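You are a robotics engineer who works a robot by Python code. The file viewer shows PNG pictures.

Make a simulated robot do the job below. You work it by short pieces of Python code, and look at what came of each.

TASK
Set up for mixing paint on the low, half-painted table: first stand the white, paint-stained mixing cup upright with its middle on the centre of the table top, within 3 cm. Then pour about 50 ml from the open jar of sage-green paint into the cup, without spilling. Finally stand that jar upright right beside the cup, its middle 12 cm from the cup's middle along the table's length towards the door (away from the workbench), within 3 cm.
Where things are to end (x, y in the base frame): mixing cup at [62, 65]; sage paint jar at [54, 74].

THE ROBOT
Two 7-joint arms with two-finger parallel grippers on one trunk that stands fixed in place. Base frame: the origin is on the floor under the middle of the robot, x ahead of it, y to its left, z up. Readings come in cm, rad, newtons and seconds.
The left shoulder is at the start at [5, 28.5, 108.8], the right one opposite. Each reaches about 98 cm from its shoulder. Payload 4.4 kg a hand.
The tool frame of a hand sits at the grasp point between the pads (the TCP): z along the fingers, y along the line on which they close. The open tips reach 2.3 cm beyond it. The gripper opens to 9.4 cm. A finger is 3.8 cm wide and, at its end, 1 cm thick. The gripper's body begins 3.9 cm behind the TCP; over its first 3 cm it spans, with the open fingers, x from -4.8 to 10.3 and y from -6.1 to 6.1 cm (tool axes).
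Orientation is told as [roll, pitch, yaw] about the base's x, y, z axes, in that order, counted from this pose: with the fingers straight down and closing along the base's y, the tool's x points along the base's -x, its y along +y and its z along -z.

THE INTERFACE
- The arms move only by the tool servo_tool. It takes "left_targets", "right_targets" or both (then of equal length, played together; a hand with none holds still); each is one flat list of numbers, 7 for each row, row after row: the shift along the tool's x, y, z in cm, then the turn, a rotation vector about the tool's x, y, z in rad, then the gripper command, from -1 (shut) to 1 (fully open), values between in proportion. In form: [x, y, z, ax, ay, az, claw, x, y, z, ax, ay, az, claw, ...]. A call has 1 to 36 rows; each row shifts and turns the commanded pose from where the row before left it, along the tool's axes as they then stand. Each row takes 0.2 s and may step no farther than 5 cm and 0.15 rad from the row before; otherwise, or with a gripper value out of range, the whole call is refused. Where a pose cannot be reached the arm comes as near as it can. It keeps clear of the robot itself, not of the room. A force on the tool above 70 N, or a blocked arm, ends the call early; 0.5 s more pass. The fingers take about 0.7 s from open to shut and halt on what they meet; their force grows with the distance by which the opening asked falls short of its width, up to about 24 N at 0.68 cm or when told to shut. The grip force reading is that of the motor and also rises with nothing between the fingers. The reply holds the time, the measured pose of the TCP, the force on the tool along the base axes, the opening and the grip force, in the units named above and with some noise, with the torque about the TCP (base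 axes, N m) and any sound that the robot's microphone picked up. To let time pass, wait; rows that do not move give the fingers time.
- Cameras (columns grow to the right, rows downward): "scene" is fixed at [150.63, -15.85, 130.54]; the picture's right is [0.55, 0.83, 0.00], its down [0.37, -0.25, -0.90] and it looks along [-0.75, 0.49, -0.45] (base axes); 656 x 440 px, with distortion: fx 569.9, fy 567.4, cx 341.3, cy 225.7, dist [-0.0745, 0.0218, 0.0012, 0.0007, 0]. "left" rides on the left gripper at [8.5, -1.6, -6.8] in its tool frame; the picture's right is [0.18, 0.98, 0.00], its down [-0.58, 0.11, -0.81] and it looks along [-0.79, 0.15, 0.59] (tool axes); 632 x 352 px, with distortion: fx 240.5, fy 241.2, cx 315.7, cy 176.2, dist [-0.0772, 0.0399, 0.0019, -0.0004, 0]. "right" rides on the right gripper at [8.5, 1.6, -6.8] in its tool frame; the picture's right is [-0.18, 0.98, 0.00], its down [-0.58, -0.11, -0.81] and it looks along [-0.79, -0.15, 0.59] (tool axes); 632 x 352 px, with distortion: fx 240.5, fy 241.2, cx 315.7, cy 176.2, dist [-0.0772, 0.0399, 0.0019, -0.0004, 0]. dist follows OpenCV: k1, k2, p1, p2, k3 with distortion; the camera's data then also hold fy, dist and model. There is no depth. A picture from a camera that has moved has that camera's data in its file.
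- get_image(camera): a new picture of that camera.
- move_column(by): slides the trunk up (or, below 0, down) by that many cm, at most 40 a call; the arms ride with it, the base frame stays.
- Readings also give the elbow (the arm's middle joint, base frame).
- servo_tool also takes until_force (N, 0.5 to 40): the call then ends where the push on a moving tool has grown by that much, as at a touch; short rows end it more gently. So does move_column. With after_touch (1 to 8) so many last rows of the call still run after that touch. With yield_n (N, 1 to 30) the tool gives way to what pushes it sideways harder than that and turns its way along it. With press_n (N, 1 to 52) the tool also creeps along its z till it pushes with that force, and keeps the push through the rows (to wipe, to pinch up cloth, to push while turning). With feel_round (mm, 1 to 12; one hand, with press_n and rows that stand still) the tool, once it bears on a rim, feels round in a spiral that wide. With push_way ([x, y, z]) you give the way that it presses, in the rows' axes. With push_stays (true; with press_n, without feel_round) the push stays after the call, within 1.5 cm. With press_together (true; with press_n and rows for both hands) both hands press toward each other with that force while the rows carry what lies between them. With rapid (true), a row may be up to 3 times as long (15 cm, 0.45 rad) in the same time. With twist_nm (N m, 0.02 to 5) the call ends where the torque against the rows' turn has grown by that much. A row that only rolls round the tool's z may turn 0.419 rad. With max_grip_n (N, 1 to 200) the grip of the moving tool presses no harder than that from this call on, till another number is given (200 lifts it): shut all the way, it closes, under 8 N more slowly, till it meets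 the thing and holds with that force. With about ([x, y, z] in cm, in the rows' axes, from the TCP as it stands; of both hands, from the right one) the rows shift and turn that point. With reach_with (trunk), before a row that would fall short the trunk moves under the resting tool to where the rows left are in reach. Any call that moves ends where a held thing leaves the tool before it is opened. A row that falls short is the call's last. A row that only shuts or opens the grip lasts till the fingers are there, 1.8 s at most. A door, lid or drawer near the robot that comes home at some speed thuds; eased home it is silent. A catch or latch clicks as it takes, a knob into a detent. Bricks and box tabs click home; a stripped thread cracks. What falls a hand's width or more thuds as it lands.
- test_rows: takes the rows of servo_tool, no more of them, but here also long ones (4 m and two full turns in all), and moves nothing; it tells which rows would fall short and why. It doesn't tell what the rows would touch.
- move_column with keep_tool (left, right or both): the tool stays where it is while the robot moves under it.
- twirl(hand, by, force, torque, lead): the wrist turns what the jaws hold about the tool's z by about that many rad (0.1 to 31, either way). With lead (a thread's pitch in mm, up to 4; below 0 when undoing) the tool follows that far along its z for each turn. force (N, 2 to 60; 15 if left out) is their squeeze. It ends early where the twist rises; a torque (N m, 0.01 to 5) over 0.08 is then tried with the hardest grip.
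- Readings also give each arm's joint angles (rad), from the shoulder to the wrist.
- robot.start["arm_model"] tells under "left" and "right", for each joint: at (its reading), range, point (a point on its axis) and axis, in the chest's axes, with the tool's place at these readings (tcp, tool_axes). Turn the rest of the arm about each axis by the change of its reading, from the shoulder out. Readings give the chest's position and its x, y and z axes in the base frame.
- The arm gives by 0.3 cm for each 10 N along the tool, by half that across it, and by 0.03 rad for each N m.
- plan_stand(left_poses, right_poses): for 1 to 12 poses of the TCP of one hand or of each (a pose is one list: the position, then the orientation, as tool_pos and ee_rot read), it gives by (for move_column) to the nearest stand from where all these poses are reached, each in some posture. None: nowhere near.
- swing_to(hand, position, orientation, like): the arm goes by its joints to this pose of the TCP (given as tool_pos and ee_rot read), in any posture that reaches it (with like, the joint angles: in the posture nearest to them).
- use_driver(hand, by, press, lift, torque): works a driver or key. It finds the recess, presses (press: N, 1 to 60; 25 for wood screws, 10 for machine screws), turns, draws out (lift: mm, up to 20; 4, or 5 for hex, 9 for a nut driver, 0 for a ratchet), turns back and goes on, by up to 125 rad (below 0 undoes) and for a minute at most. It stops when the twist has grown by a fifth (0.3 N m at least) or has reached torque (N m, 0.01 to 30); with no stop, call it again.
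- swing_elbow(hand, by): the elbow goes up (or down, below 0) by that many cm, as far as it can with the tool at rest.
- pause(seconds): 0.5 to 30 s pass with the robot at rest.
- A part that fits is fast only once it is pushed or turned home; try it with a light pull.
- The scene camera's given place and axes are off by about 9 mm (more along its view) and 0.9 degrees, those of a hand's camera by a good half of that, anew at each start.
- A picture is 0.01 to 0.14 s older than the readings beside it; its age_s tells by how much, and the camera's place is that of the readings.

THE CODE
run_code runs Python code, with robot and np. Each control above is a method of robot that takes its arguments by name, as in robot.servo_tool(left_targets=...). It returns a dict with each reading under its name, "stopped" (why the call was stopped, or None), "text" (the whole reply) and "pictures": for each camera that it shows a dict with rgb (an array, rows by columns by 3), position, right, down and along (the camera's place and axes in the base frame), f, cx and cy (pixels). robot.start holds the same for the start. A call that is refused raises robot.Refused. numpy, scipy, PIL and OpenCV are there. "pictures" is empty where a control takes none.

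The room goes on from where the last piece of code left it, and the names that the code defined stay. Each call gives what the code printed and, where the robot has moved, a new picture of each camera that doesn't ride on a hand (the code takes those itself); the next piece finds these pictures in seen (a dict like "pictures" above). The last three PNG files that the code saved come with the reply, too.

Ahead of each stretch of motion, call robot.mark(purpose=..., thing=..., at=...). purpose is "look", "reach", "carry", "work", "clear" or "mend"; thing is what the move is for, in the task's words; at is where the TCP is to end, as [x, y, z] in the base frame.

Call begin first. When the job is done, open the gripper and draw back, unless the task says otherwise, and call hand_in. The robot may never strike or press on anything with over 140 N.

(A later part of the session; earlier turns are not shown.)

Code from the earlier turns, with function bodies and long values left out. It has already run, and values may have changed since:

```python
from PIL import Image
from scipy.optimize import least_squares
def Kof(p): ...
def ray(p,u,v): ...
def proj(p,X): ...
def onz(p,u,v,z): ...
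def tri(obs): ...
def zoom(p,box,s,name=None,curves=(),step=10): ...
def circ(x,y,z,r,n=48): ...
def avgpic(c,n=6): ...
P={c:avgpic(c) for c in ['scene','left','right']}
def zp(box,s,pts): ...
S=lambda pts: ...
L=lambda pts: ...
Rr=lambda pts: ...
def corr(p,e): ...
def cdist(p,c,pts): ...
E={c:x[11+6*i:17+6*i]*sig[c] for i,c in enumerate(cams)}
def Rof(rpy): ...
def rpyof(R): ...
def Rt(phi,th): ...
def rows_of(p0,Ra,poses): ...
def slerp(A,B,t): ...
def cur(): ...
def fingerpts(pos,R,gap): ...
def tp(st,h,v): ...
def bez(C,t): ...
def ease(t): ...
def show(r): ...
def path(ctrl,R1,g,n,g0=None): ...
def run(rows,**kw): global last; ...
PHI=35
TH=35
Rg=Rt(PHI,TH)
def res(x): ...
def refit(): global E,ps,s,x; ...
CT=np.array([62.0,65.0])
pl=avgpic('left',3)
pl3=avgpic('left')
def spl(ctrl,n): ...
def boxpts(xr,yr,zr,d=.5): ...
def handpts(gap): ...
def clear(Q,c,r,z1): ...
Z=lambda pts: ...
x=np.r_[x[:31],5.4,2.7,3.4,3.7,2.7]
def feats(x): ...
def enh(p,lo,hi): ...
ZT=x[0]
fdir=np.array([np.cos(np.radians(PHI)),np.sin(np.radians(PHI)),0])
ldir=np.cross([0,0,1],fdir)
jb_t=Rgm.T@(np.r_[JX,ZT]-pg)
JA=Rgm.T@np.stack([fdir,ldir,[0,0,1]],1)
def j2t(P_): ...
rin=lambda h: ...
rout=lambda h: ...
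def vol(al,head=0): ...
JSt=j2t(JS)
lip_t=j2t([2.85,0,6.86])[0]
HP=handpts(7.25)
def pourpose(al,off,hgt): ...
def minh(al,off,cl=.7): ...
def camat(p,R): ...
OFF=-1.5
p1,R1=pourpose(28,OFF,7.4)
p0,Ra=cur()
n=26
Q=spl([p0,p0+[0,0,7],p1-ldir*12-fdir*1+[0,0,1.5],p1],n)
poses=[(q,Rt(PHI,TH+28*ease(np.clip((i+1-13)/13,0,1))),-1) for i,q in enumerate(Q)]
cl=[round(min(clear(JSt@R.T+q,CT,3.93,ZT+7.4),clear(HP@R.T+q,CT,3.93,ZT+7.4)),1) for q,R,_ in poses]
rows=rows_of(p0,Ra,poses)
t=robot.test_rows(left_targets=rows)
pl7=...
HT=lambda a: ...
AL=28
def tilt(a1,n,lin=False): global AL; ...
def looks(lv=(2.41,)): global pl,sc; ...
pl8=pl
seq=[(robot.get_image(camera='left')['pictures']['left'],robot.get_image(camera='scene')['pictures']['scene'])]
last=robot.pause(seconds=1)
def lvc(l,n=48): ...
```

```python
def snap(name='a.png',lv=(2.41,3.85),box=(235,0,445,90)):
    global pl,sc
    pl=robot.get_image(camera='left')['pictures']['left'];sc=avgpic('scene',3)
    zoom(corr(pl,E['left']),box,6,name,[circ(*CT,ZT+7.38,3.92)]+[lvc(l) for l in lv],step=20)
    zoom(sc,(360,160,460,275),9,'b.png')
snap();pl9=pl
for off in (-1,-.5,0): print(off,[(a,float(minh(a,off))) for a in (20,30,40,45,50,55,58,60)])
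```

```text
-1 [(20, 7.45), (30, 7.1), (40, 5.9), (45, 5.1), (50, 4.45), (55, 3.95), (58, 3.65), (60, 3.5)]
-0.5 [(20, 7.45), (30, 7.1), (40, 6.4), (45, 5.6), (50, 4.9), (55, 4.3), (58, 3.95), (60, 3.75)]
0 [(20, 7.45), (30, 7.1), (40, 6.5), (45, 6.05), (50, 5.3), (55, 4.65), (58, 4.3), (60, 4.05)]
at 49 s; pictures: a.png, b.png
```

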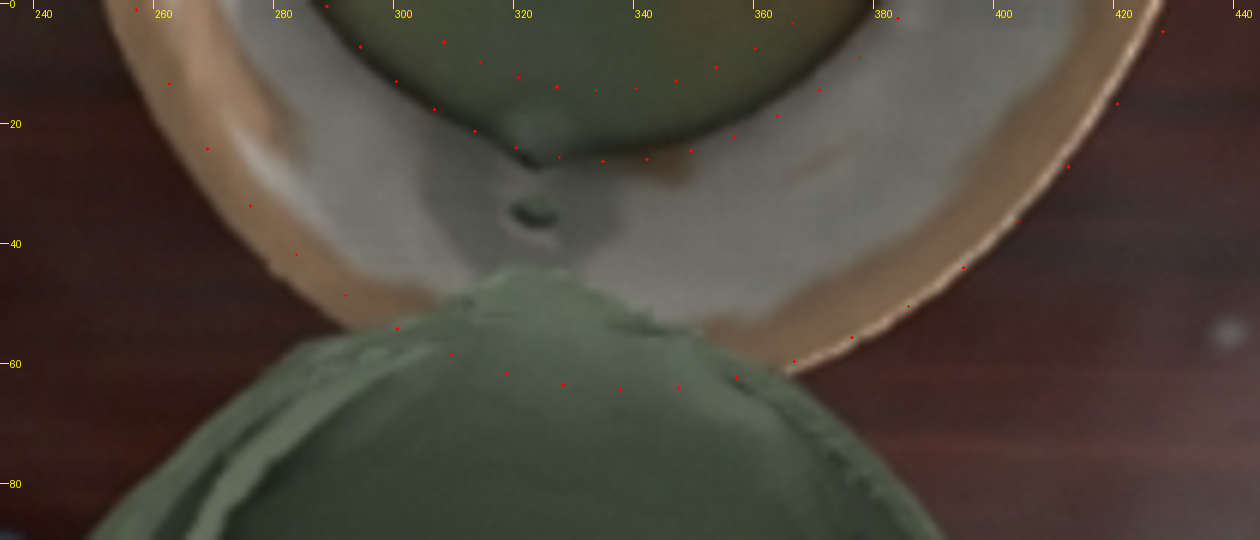

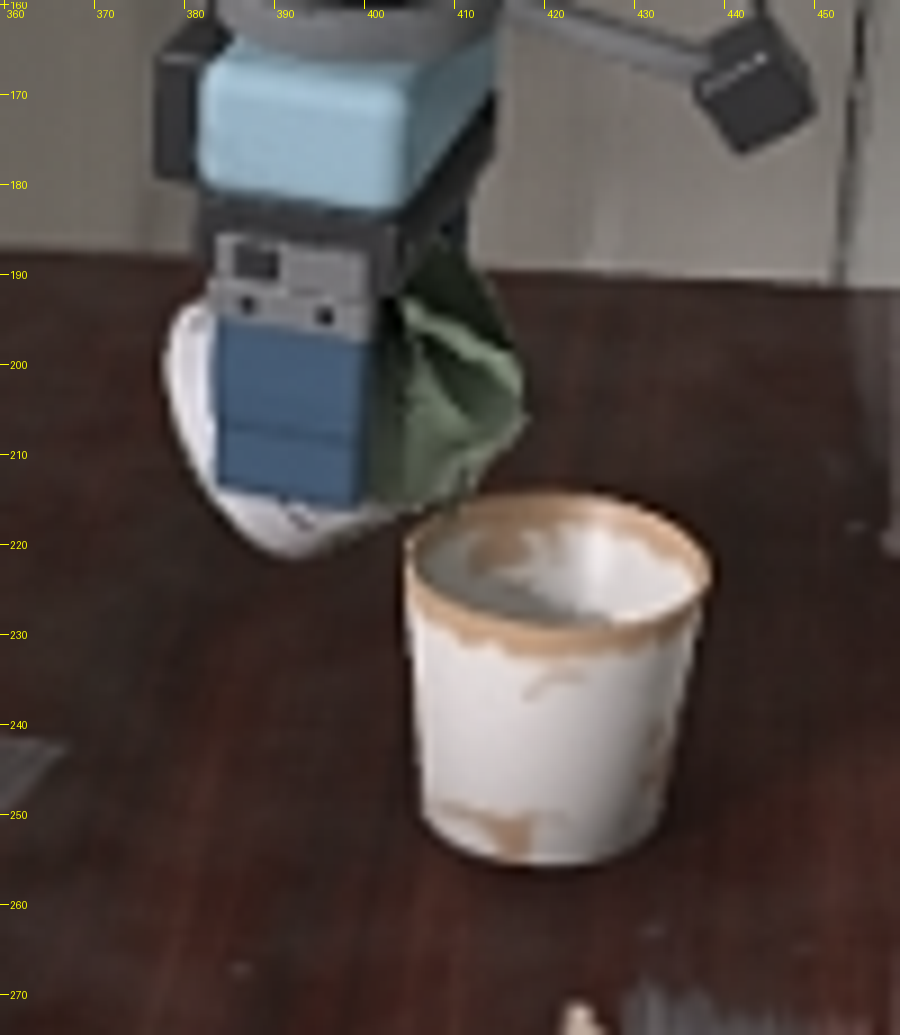

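```python
from scipy.ndimage import map_coordinates, gaussian_filter1d
def edges(p,c,chan,sign,mask,w=5):
    uv=proj(p,circ(*c,n=180));cen=uv.mean(0);im=p['rgb'].astype(float)@np.array(chan);out=[]
    for i in range(180):
        t=uv[(i+1)%180]-uv[i-1];n=np.array([t[1],-t[0]]);n/=np.linalg.norm(n)
        if n@(uv[i]-cen)<0:n=-n
        if not mask(*uv[i]):continue
        s_=np.arange(-w,w,.1);q=uv[i]+s_[:,None]*n
        if q[:,1].min()<0:continue
        pr=gaussian_filter1d(map_coordinates(im,[q[:,1],q[:,0]],order=1),6,order=1)*sign
        out.append(q[np.argmax(pr)])
    return np.array(out)
rc=lambda l:3.26+(l-2.41)*.105
def level(p,l0,mr,ml):
    q=corr(p,E['left'])
    er=edges(q,(*CT,ZT+7.38,3.92),[.3,.6,.1],-1,mr); el=edges(q,(*CT,ZT+l0,rc(l0)),[.1,.3,.6],1,ml)
    f=lambda v:np.r_[cdist(q,(v[0],v[1],ZT+7.38+v[3],3.92),er),cdist(q,(v[0],v[1],ZT+v[2]+v[3],rc(v[2])),el),v[3]*20]
    s=least_squares(f,[*CT,l0,0],loss='soft_l1',f_scale=.3)
    print(s.x,len(er),len(el),np.median(abs(s.fun)));return s.x[2]
def dvol(a,b): h=np.linspace(a,b,50);return np.mean(np.pi*rc(h)**2)*(b-a)
l7=level(pl7,2.41,lambda u,v:2<v<60,lambda u,v:2<v<48)
l8=level(pl8,2.41,lambda u,v:2<v<53,lambda u,v:2<v<45)
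l1=level(pl3,2.41,lambda u,v:2<v<105,lambda u,v:2<v<195)
l9=level(pl9,3.7,lambda u,v:2<v<48,lambda u,v:2<v and (u<308 or u>352))
snap();pl10=pl
l10=level(pl10,3.7,lambda u,v:2<v<48,lambda u,v:2<v and (u<308 or u>352))
print(dvol(l8,l9),dvol(l8,l10))
```

```text
[61.874 64.979  2.403  0.046] 48 59 0.0939230908619294
[61.893 64.888  2.414 -0.005] 38 58 0.08744598578381313
[61.941 64.887  2.39   0.031] 63 137 0.13077095214743065
[61.782 64.984  3.461 -0.003] 36 26 0.11944415561198389
[61.78  64.983  3.591 -0.005] 36 26 0.17877098113650716
36.14218382350247 40.8009398954026
at 51 s; pictures: a.png, b.png
```

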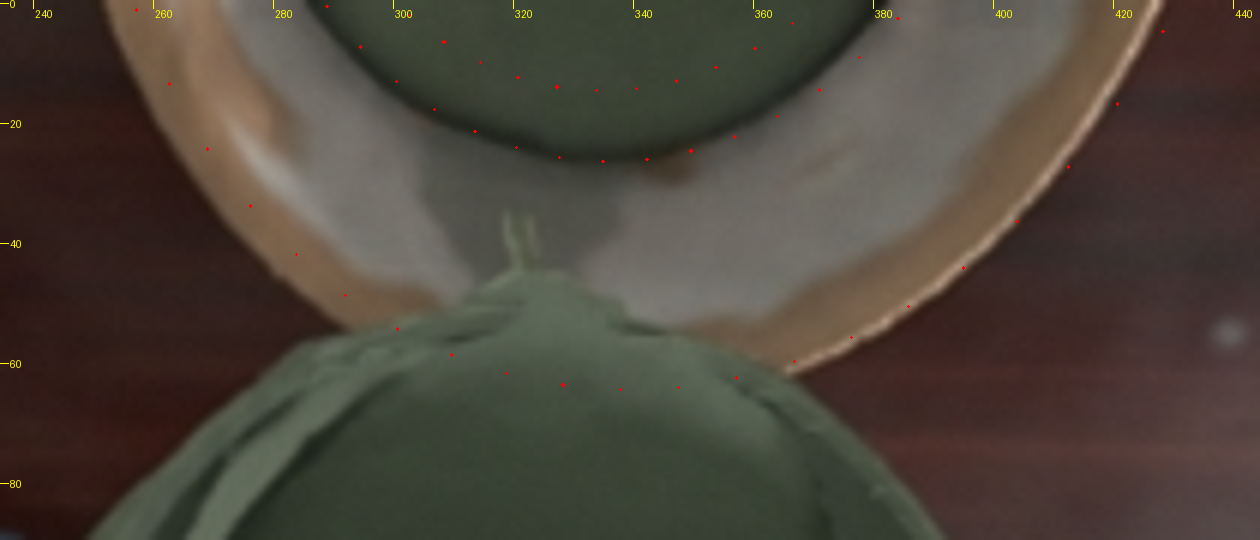

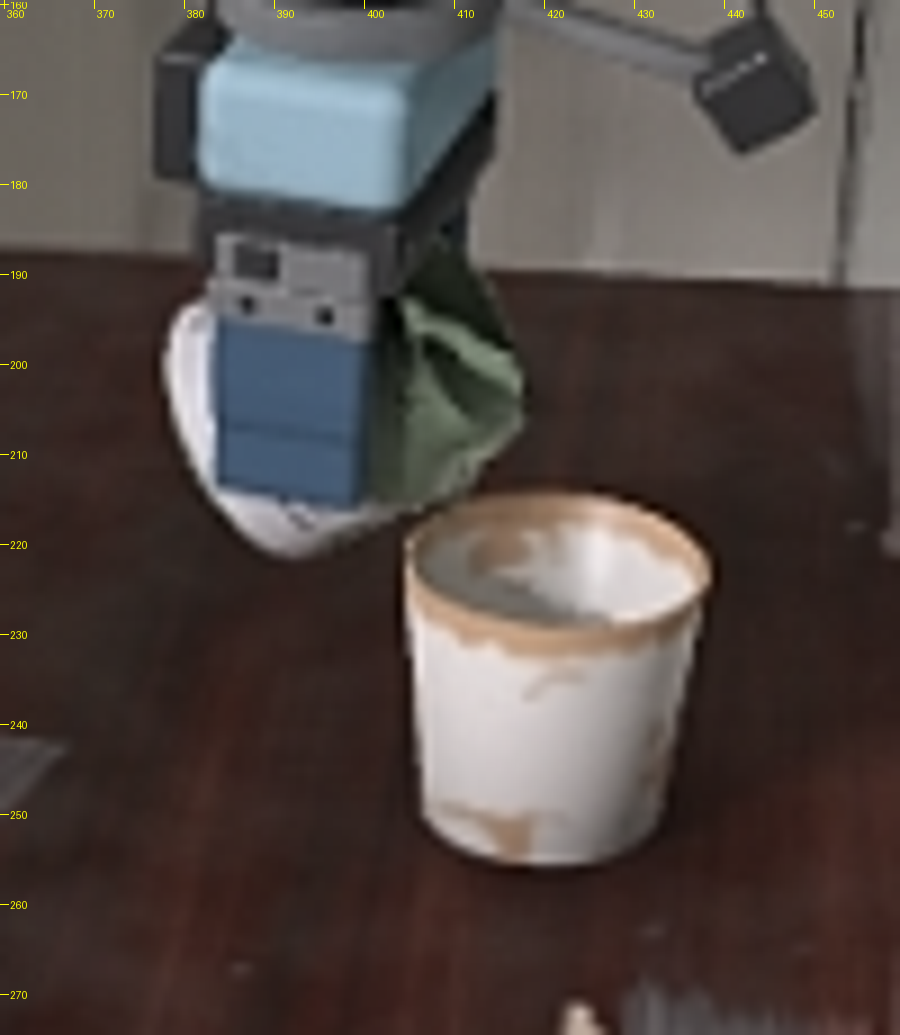

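```python
# way back, computed beforehand
A_=[57,50,40,30,20,8];O_=[-1.5,-1.0,-.3,-.1,-.5,-1.5];H_=[HT(57),4.7,6.7,7.6,7.9,8.0]
from scipy.interpolate import PchipInterpolator as PI
fo,fh=PI(A_[::-1],O_[::-1]),PI(A_[::-1],H_[::-1])
back=[(*pourpose(a,float(fo(a)),float(fh(a))),-1) for a in [57-49*ease(i/14) for i in range(1,15)]]
cl=[min(clear(JSt@R.T+q,CT,3.93,ZT+7.4),clear(HP@R.T+q,CT,3.93,ZT+7.4)) for q,R,_ in back];print(np.array(cl));print(np.array([b[0] for b in back]))
ml=lambda u,v:2<v and (u<311 or u>338)
mr=lambda u,v:2<v<42
def amount():
    global pl
    pl=robot.get_image(camera='left')['pictures']['left']
    return dvol(2.405,level(pl,3.75,mr,ml))
V=amount();print('before',V)
tilt(57,3)
for i in range(10):
    V=amount();print(last['clock'],V)
    if V>=49:break
    last=robot.pause(seconds=.6)
zoom(corr(pl,E['left']),(235,0,445,90),6,'c.png',[circ(*CT,ZT+7.38,3.92),lvc(3.85)],step=20)
if V>=48 and min(cl)>.55:
    robot.mark(purpose='work',thing='sage paint jar',at=[float(v) for v in back[-1][0]])
    run(rows_of(*pourpose(57,OFF,HT(57)),back));AL=8
    last=robot.pause(seconds=3);print(last.get('left_mean force'))
    snap(box=(215,0,435,160))
```

```text
[0.797 0.842 0.888 0.914 0.861 1.04  1.226 1.237 1.2   1.144 1.113 1.099 1.093 1.091]
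[[56.893 61.475 74.315]
 [56.971 61.529 74.482]
 [57.099 61.618 74.76 ]
 [57.293 61.755 75.208]
 [57.549 61.934 75.809]
 [57.708 62.045 76.087]
 [57.827 62.128 76.119]
 [57.864 62.154 75.929]
 [57.762 62.083 75.656]
 [57.653 62.006 75.35 ]
 [57.517 61.911 75.078]
 [57.383 61.818 74.861]
 [57.287 61.75  74.716]
 [57.251 61.725 74.663]]
[61.776 64.987  3.639 -0.007] 29 35 0.2725364131503934
before 42.852867836248535
stopped None
clock 54.4
left_tool_pos [56.94, 61.7, 74.51]
left_ee_rot [-0.002, -0.035, -2.531]
left_contact_force [0.5, 0.1, -2.1]
left_wrist_torque [0.01, -0.01, -0.04]
left_finger_gap 7.23
left_grasp_force 14.0
left_joint angles [1.103, 1.229, -1.393, 1.421, 1.48, -1.312, -2.342]
left_elbow [19.76, 67.31, 101.88]
tilt 57.06729968563444 lip [-1.156 -0.615  3.742]
[61.849 64.936  3.676  0.002] 28 34 0.09289959714733512
54.4 44.17797310891635
[61.842 64.931  3.702  0.001] 29 33 0.1010375355000501
55.1 45.13002442579038
[61.843 64.926  3.718 -0.001] 29 33 0.08510659095974263
55.8 45.72043538641137
[61.843 64.931  3.732 -0.006] 29 33 0.08350392592070675
56.5 46.224450270699485
[61.853 64.942  3.788  0.008] 29 33 0.1179651499325833
57.3 48.25369568864176
[61.846 64.937  3.826  0.   ] 29 33 0.08598184966400516
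58.0 49.64377716571484
stopped None
clock 61.2
left_tool_pos [57.4, 61.9, 74.63]
left_ee_rot [-0.003, 0.817, -2.531]
left_contact_force [0.5, 0.0, -2.1]
left_wrist_torque [-0.01, 0.01, -0.02]
left_finger_gap 7.23
left_grasp_force 14.1
left_joint angles [0.948, 1.351, -1.422, 1.761, 0.412, -0.923, -1.576]
left_elbow [14.13, 68.8, 102.52]
[0.05, 0.03, -1.66]
at 64 s; pictures: scene, c.png, a.png, b.png
```

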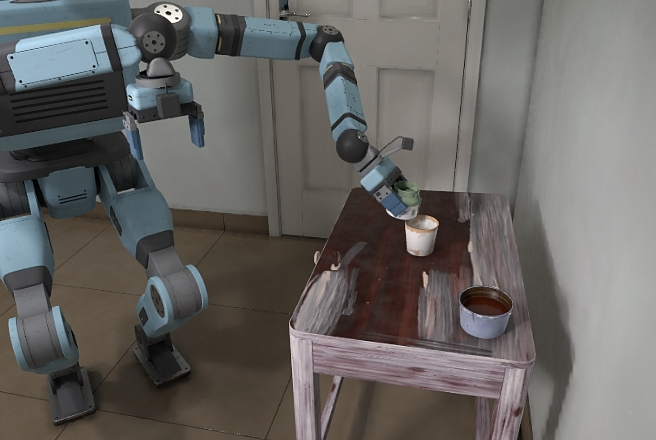

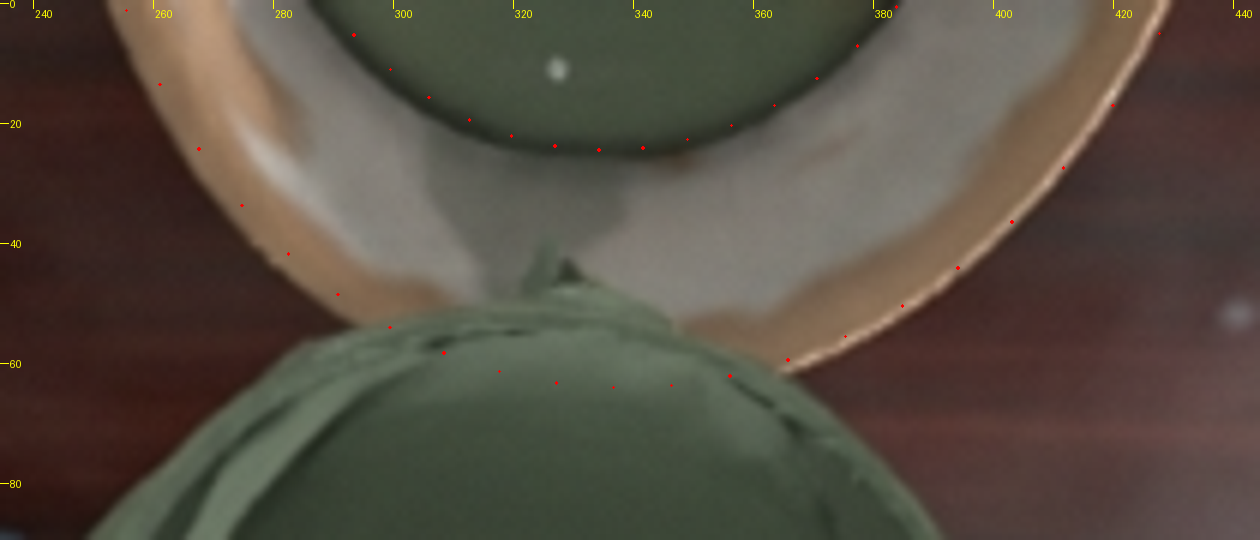

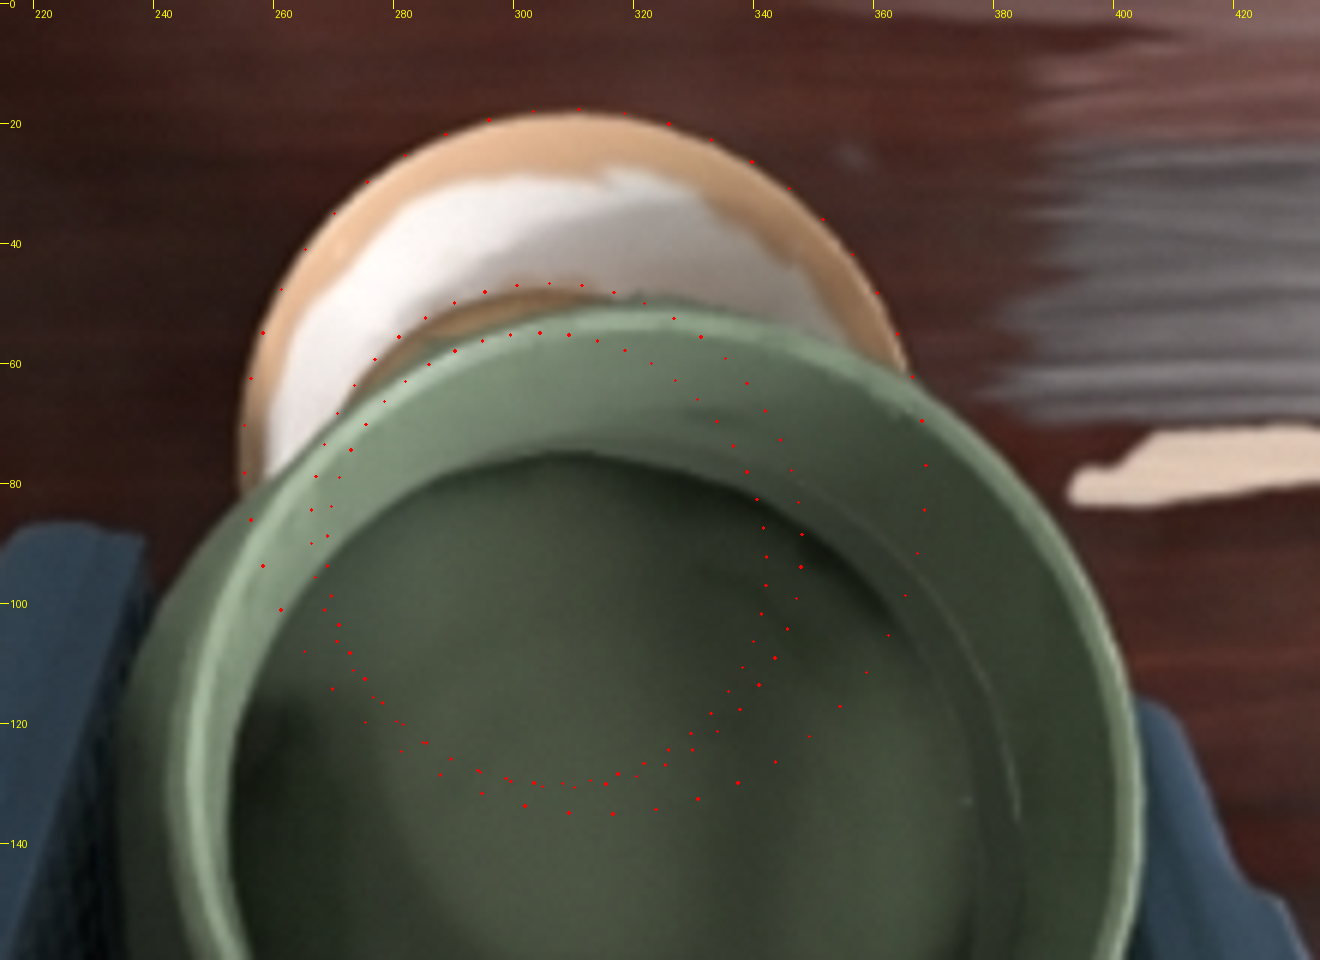

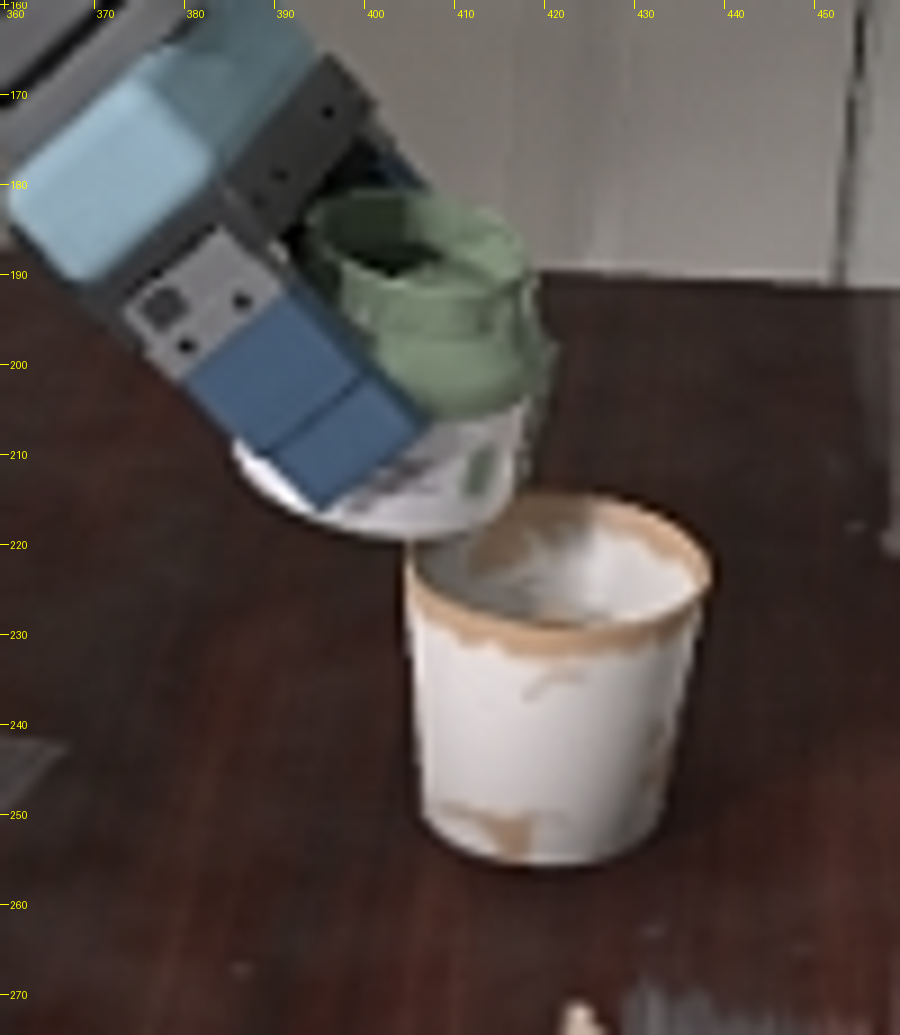

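```python
last=robot.pause(seconds=6);print(last.get('left_mean force'))
pl=avgpic('left');sc=avgpic('scene',10)
q=corr(pl,E['left'])
er=edges(q,(*CT,ZT+7.38,3.92),[.3,.6,.1],-1,lambda u,v:v<52 or (u<280 and v<74))
el=edges(q,(*CT,ZT+3.8,rc(3.8)),[.1,.3,.6],1,lambda u,v:v<70 and 274<u<310,w=3)
f=lambda v:np.r_[cdist(q,(v[0],v[1],ZT+7.38+v[3],3.92),er),cdist(q,(v[0],v[1],ZT+v[2]+v[3],rc(v[2])),el),v[3]*20]
s_=least_squares(f,[*CT,3.8,0],loss='soft_l1',f_scale=.3);print(s_.x,dvol(2.40,s_.x[2]))
zoom(q,(235,0,405,100),7,'a.png',[],step=20)
zoom(sc,(370,170,450,270),11,'b.png')
```

```text
[-0.02, 0.03, -1.63]
[61.924 64.973  3.814  0.058] 49.36360744328112
at 73 s; pictures: scene, a.png, b.png
```

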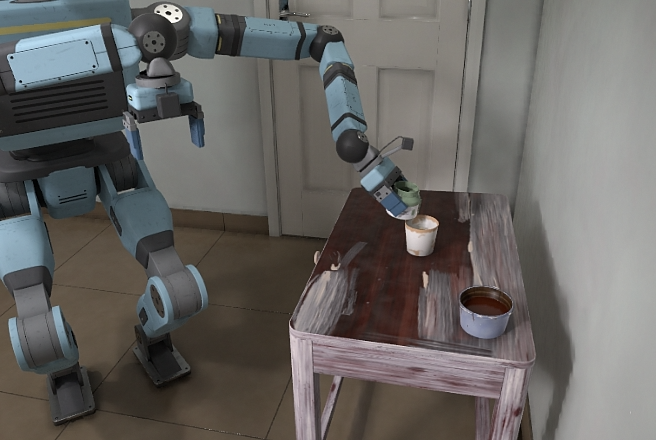

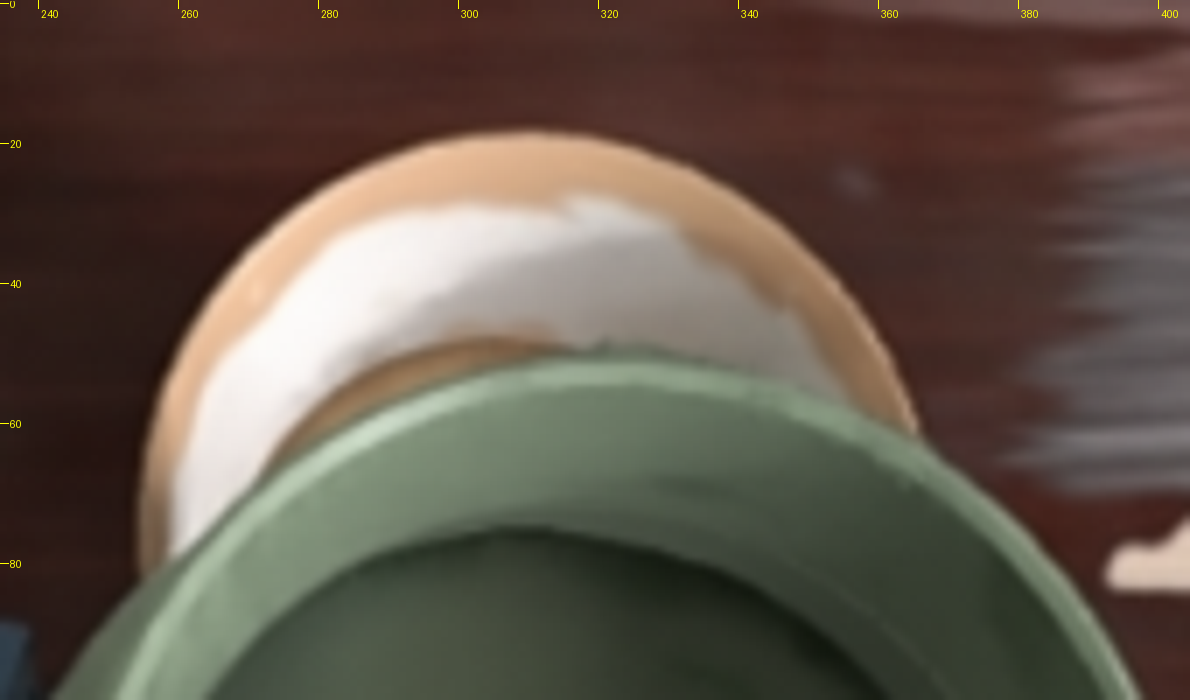

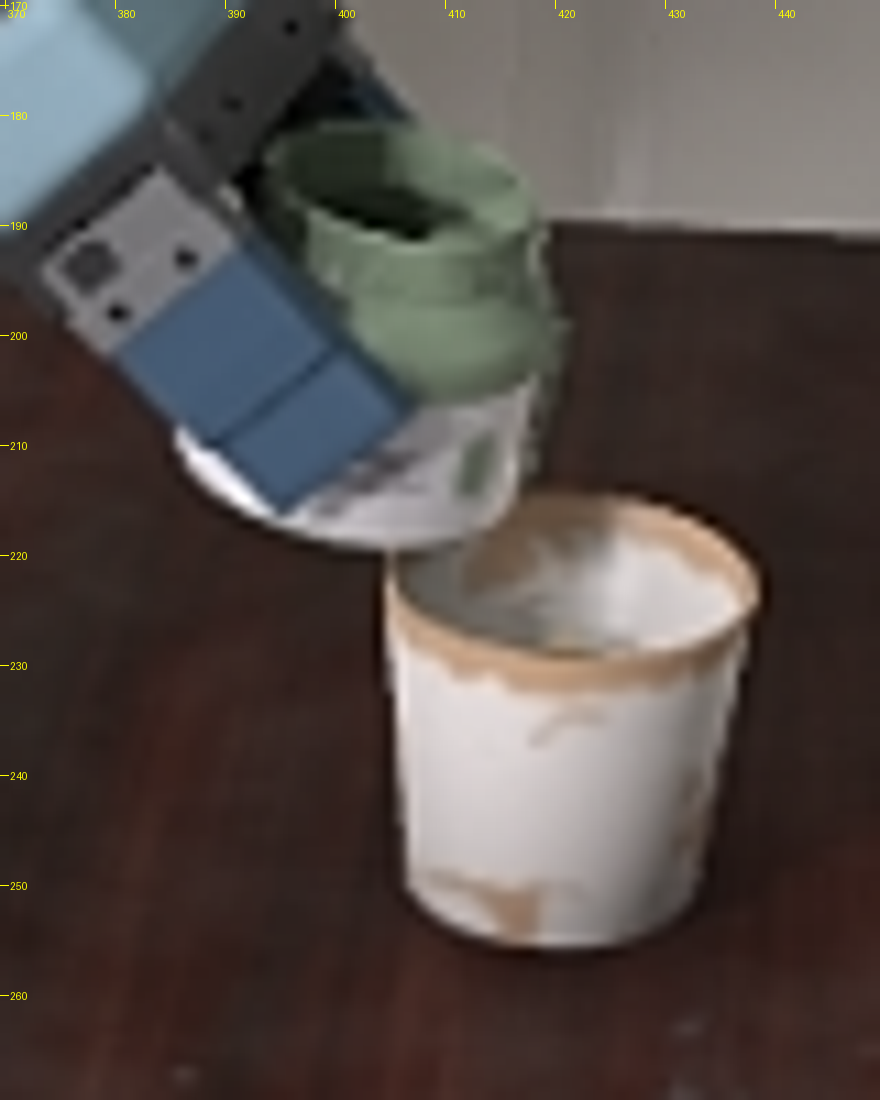

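```python
JT=np.array([53.65,73.65])
pj=np.r_[JT,ZT]-Rg@jb_t;print(pj)
p0,Ra=cur();n=18
Q=spl([p0,np.r_[pj[:2]*.5+p0[:2]*.5,p0[2]+.3],np.r_[pj[:2],p0[2]-2],pj+[0,0,.6]],n)
poses=[(q,slerp(Ra,Rg,ease(min(1,(i+1)/10))),-1) for i,q in enumerate(Q)]
cl=[min(clear(JSt@R.T+q,CT,3.93,ZT+7.4),clear(HP@R.T+q,CT,3.93,ZT+7.4)) for q,R,_ in poses];print(np.array(cl))
rows=rows_of(p0,Ra,poses);t=robot.test_rows(left_targets=rows);print(t['text'])
if min(cl)>.8 and 'every row is in reach' in t['text']:
    robot.mark(purpose='carry',thing='sage paint jar',at=[float(v) for v in pj])
    run(rows)
    if not last['stopped']:
        run(path([pj+[0,0,-.2]],Rg,-1,5)+[0,0,0,0,0,0,-1]*3,until_force=3);print(last.get('left_mean force'))
    pl=avgpic('left',3);sc=avgpic('scene')
    zoom(corr(pl,E['left']),(0,0,632,352),2,'a.png',[circ(*JT,ZT+6.86,2.87),circ(*CT,ZT+7.38,3.92)],step=50)
    zoom(corr(sc,E['scene']),(350,140,470,280),7,'b.png',[circ(*JT,ZT+6.86,2.87),circ(*JT,ZT+.1,3.68)])
```

```text
[52.803 73.094 65.551]
[1.069 1.133 1.223 1.319 1.399 1.436 1.409 1.289 1.732 1.936 2.264 2.513 2.702 2.846 2.917 2.944 2.95  2.951]
every row is in reach
stopped None
clock 76.4
left_tool_pos [52.69, 73.03, 66.32]
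left_ee_rot [-0.008, 0.954, -2.536]
left_contact_force [-0.1, 0.1, -1.7]
left_wrist_torque [-0.02, 0.03, 0.0]
left_finger_gap 7.23
left_grasp_force 14.5
left_joint angles [0.738, 1.382, -1.452, 1.532, -0.021, -0.641, -1.192]
left_elbow [11.67, 69.06, 101.74]
stopped stopped in row 6 (left hand): the force on the tool changed by as much as was asked; the commanded pose now lies on the row's line, as far along as the tool got
clock 78.2
left_tool_pos [52.86, 72.97, 65.49]
left_ee_rot [0.0, 0.965, -2.527]
left_contact_force [-1.1, 0.1, 1.0]
left_wrist_torque [-0.04, -0.02, -0.02]
left_finger_gap 7.23
left_grasp_force 14.5
left_joint angles [0.766, 1.367, -1.501, 1.511, -0.063, -0.639, -1.136]
left_elbow [12.37, 69.24, 101.11]
None
at 78 s; pictures: scene, a.png, b.png
```

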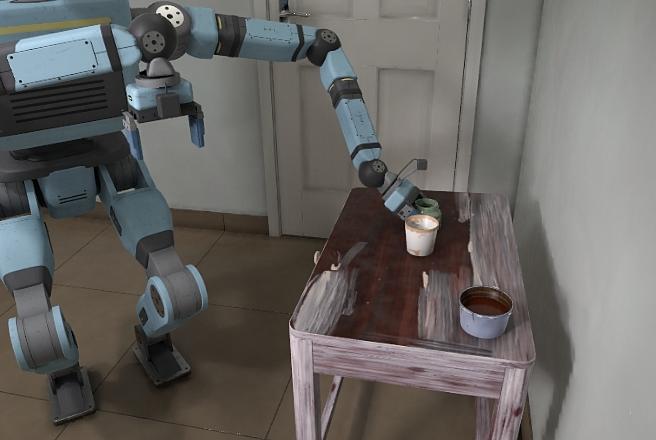

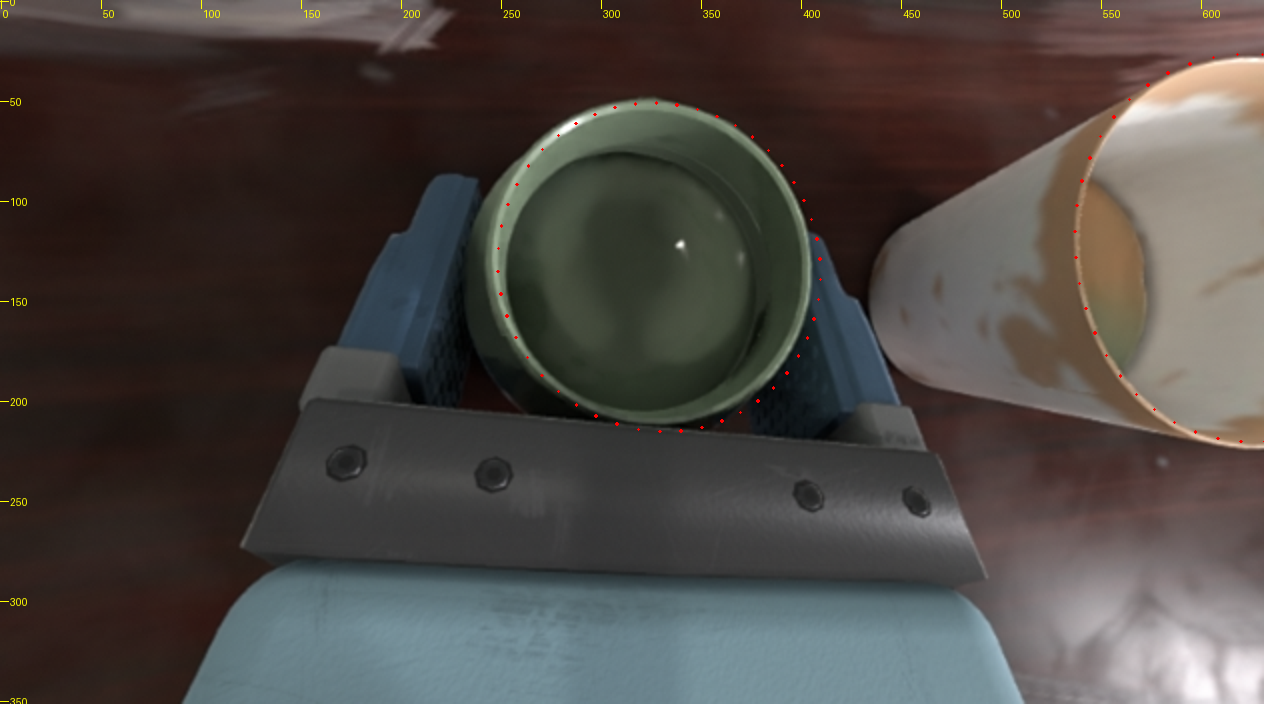

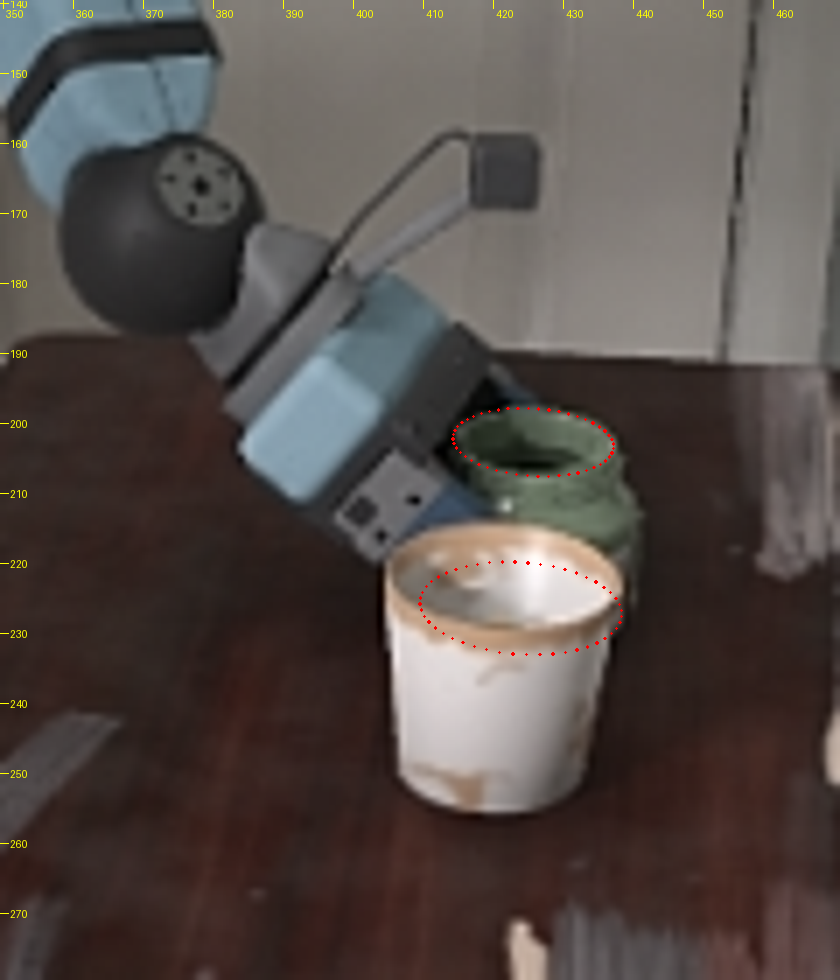

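```python
p0,Ra=cur()
pe=p0-Rg[:,2]*9+[0,0,10]
robot.mark(purpose='clear',thing='sage paint jar',at=[float(v) for v in pe])
Q=spl([p0,p0-Rg[:,2]*7+[0,0,1],pe],11)
run([0,0,0,0,0,0,1]+rows_of(p0,Ra,[(q,Rg,1) for q in Q]))
pl=avgpic('left');sc=avgpic('scene')
q=corr(pl,E['left'])
zoom(q,(0,0,632,352),2,'a.png',[circ(*JT,ZT+6.86,2.87),circ(*CT,ZT+7.38,3.92),lvc(3.83)],step=50)
zoom(q,(240,10,500,190),5,'c.png',[],step=50)
Image.fromarray(np.hstack([np.array(zoom(p,(290,170,545,375),3,step=50)) for p in (P['scene'],sc)])).save('b.png')
```

```text
stopped None
clock 81.4
left_tool_pos [46.93, 69.0, 80.6]
left_ee_rot [0.0, 0.965, -2.527]
left_contact_force [-0.7, -0.1, -0.3]
left_wrist_torque [-0.03, -0.03, 0.02]
left_finger_gap 9.41
left_grasp_force 0.1
left_joint angles [0.815, 1.684, -1.384, 1.962, 0.18, -0.782, -1.363]
left_elbow [3.01, 70.53, 110.98]
at 81 s; pictures: scene, a.png, c.png, b.png
```

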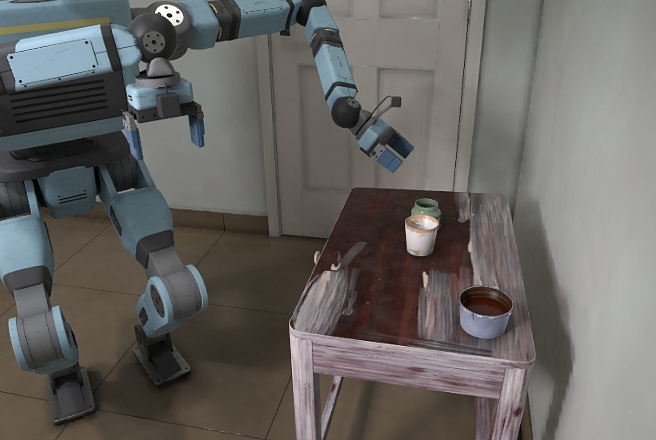

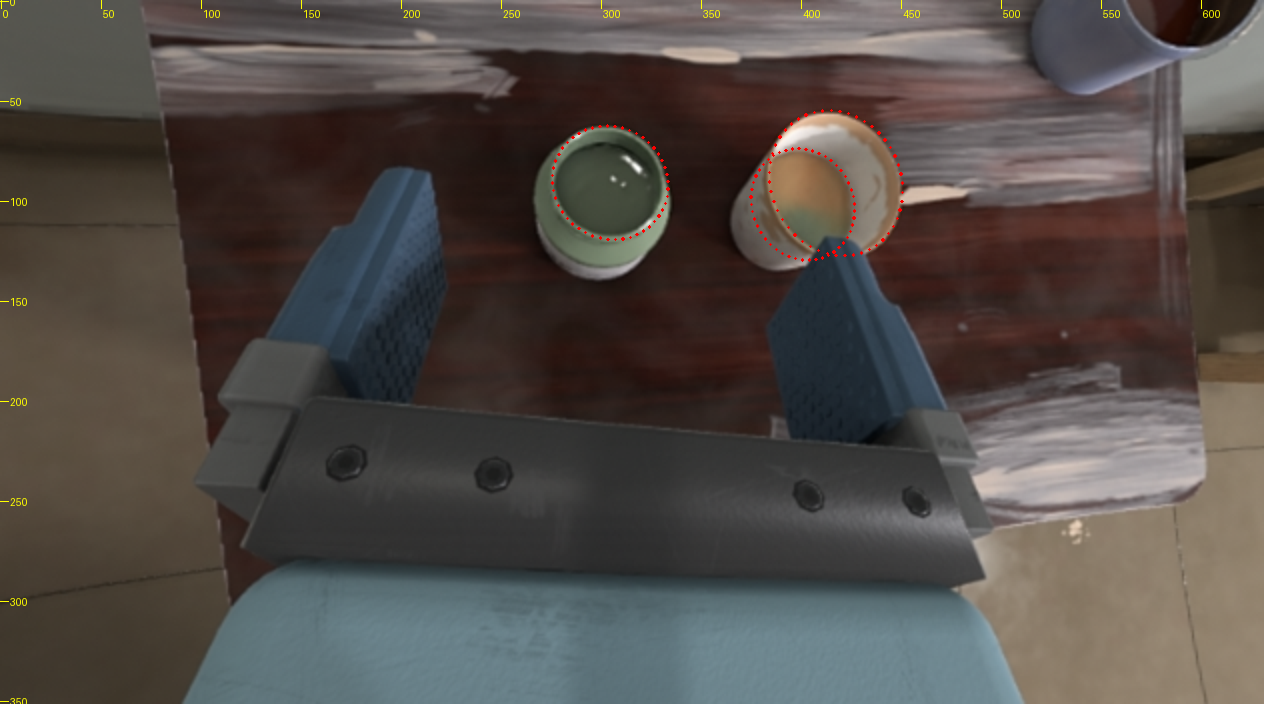

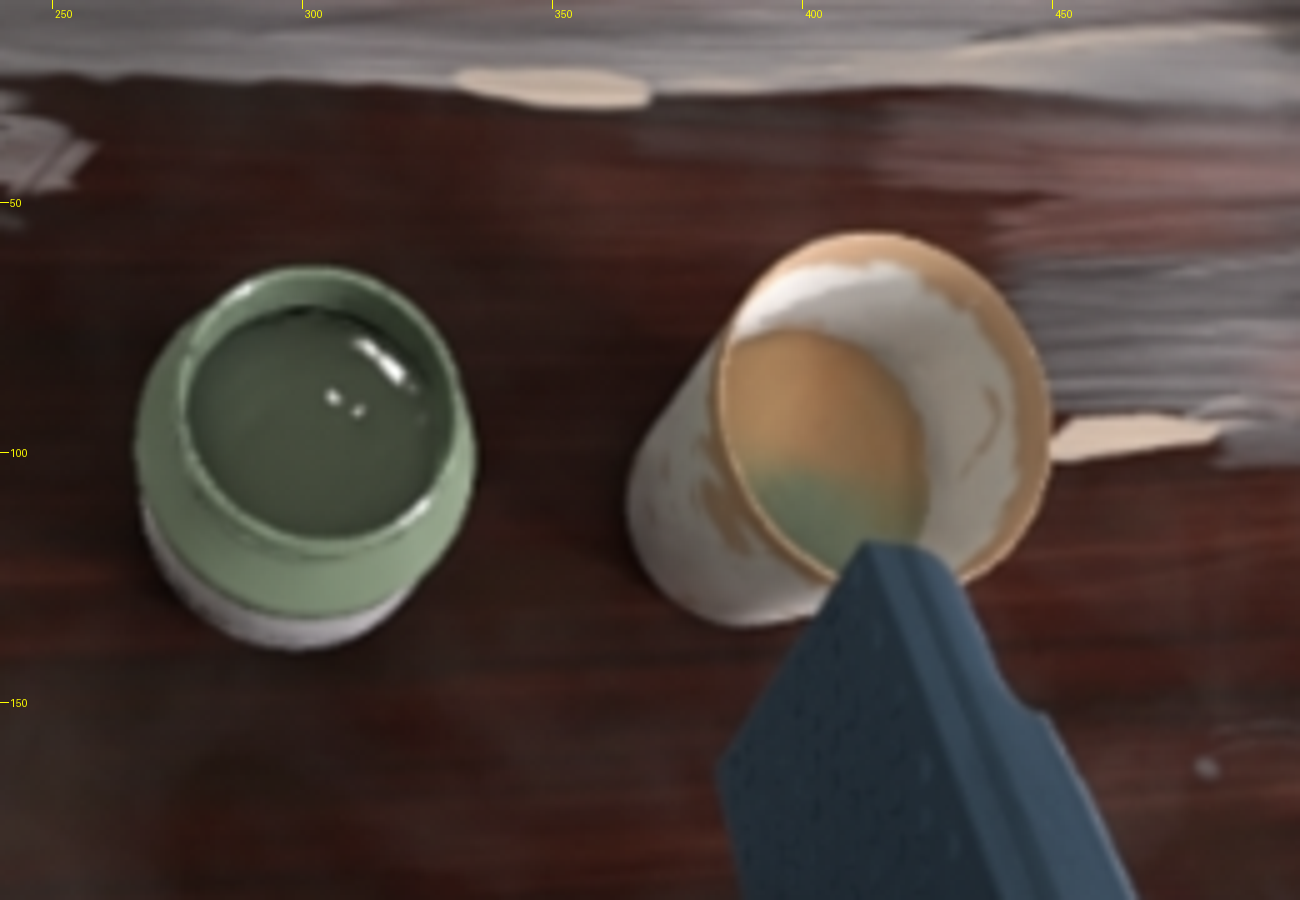

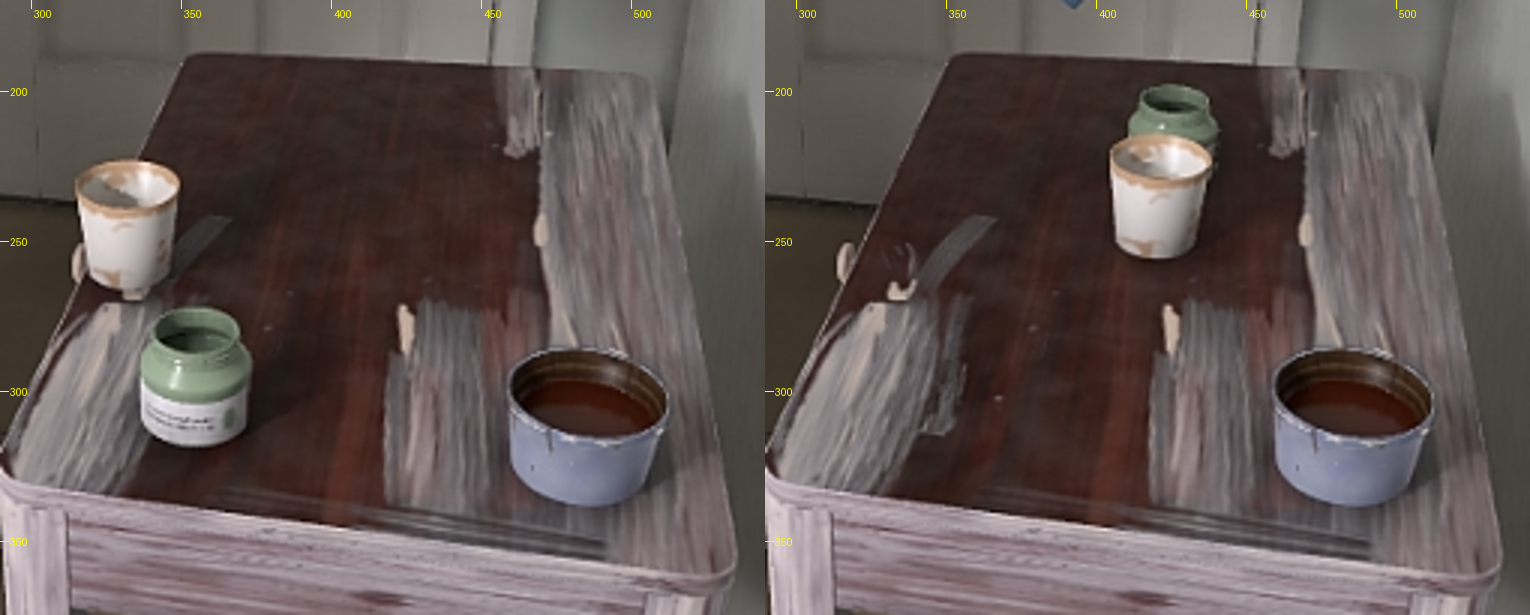

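Request:
hand_in()

```text
Handed in.
```

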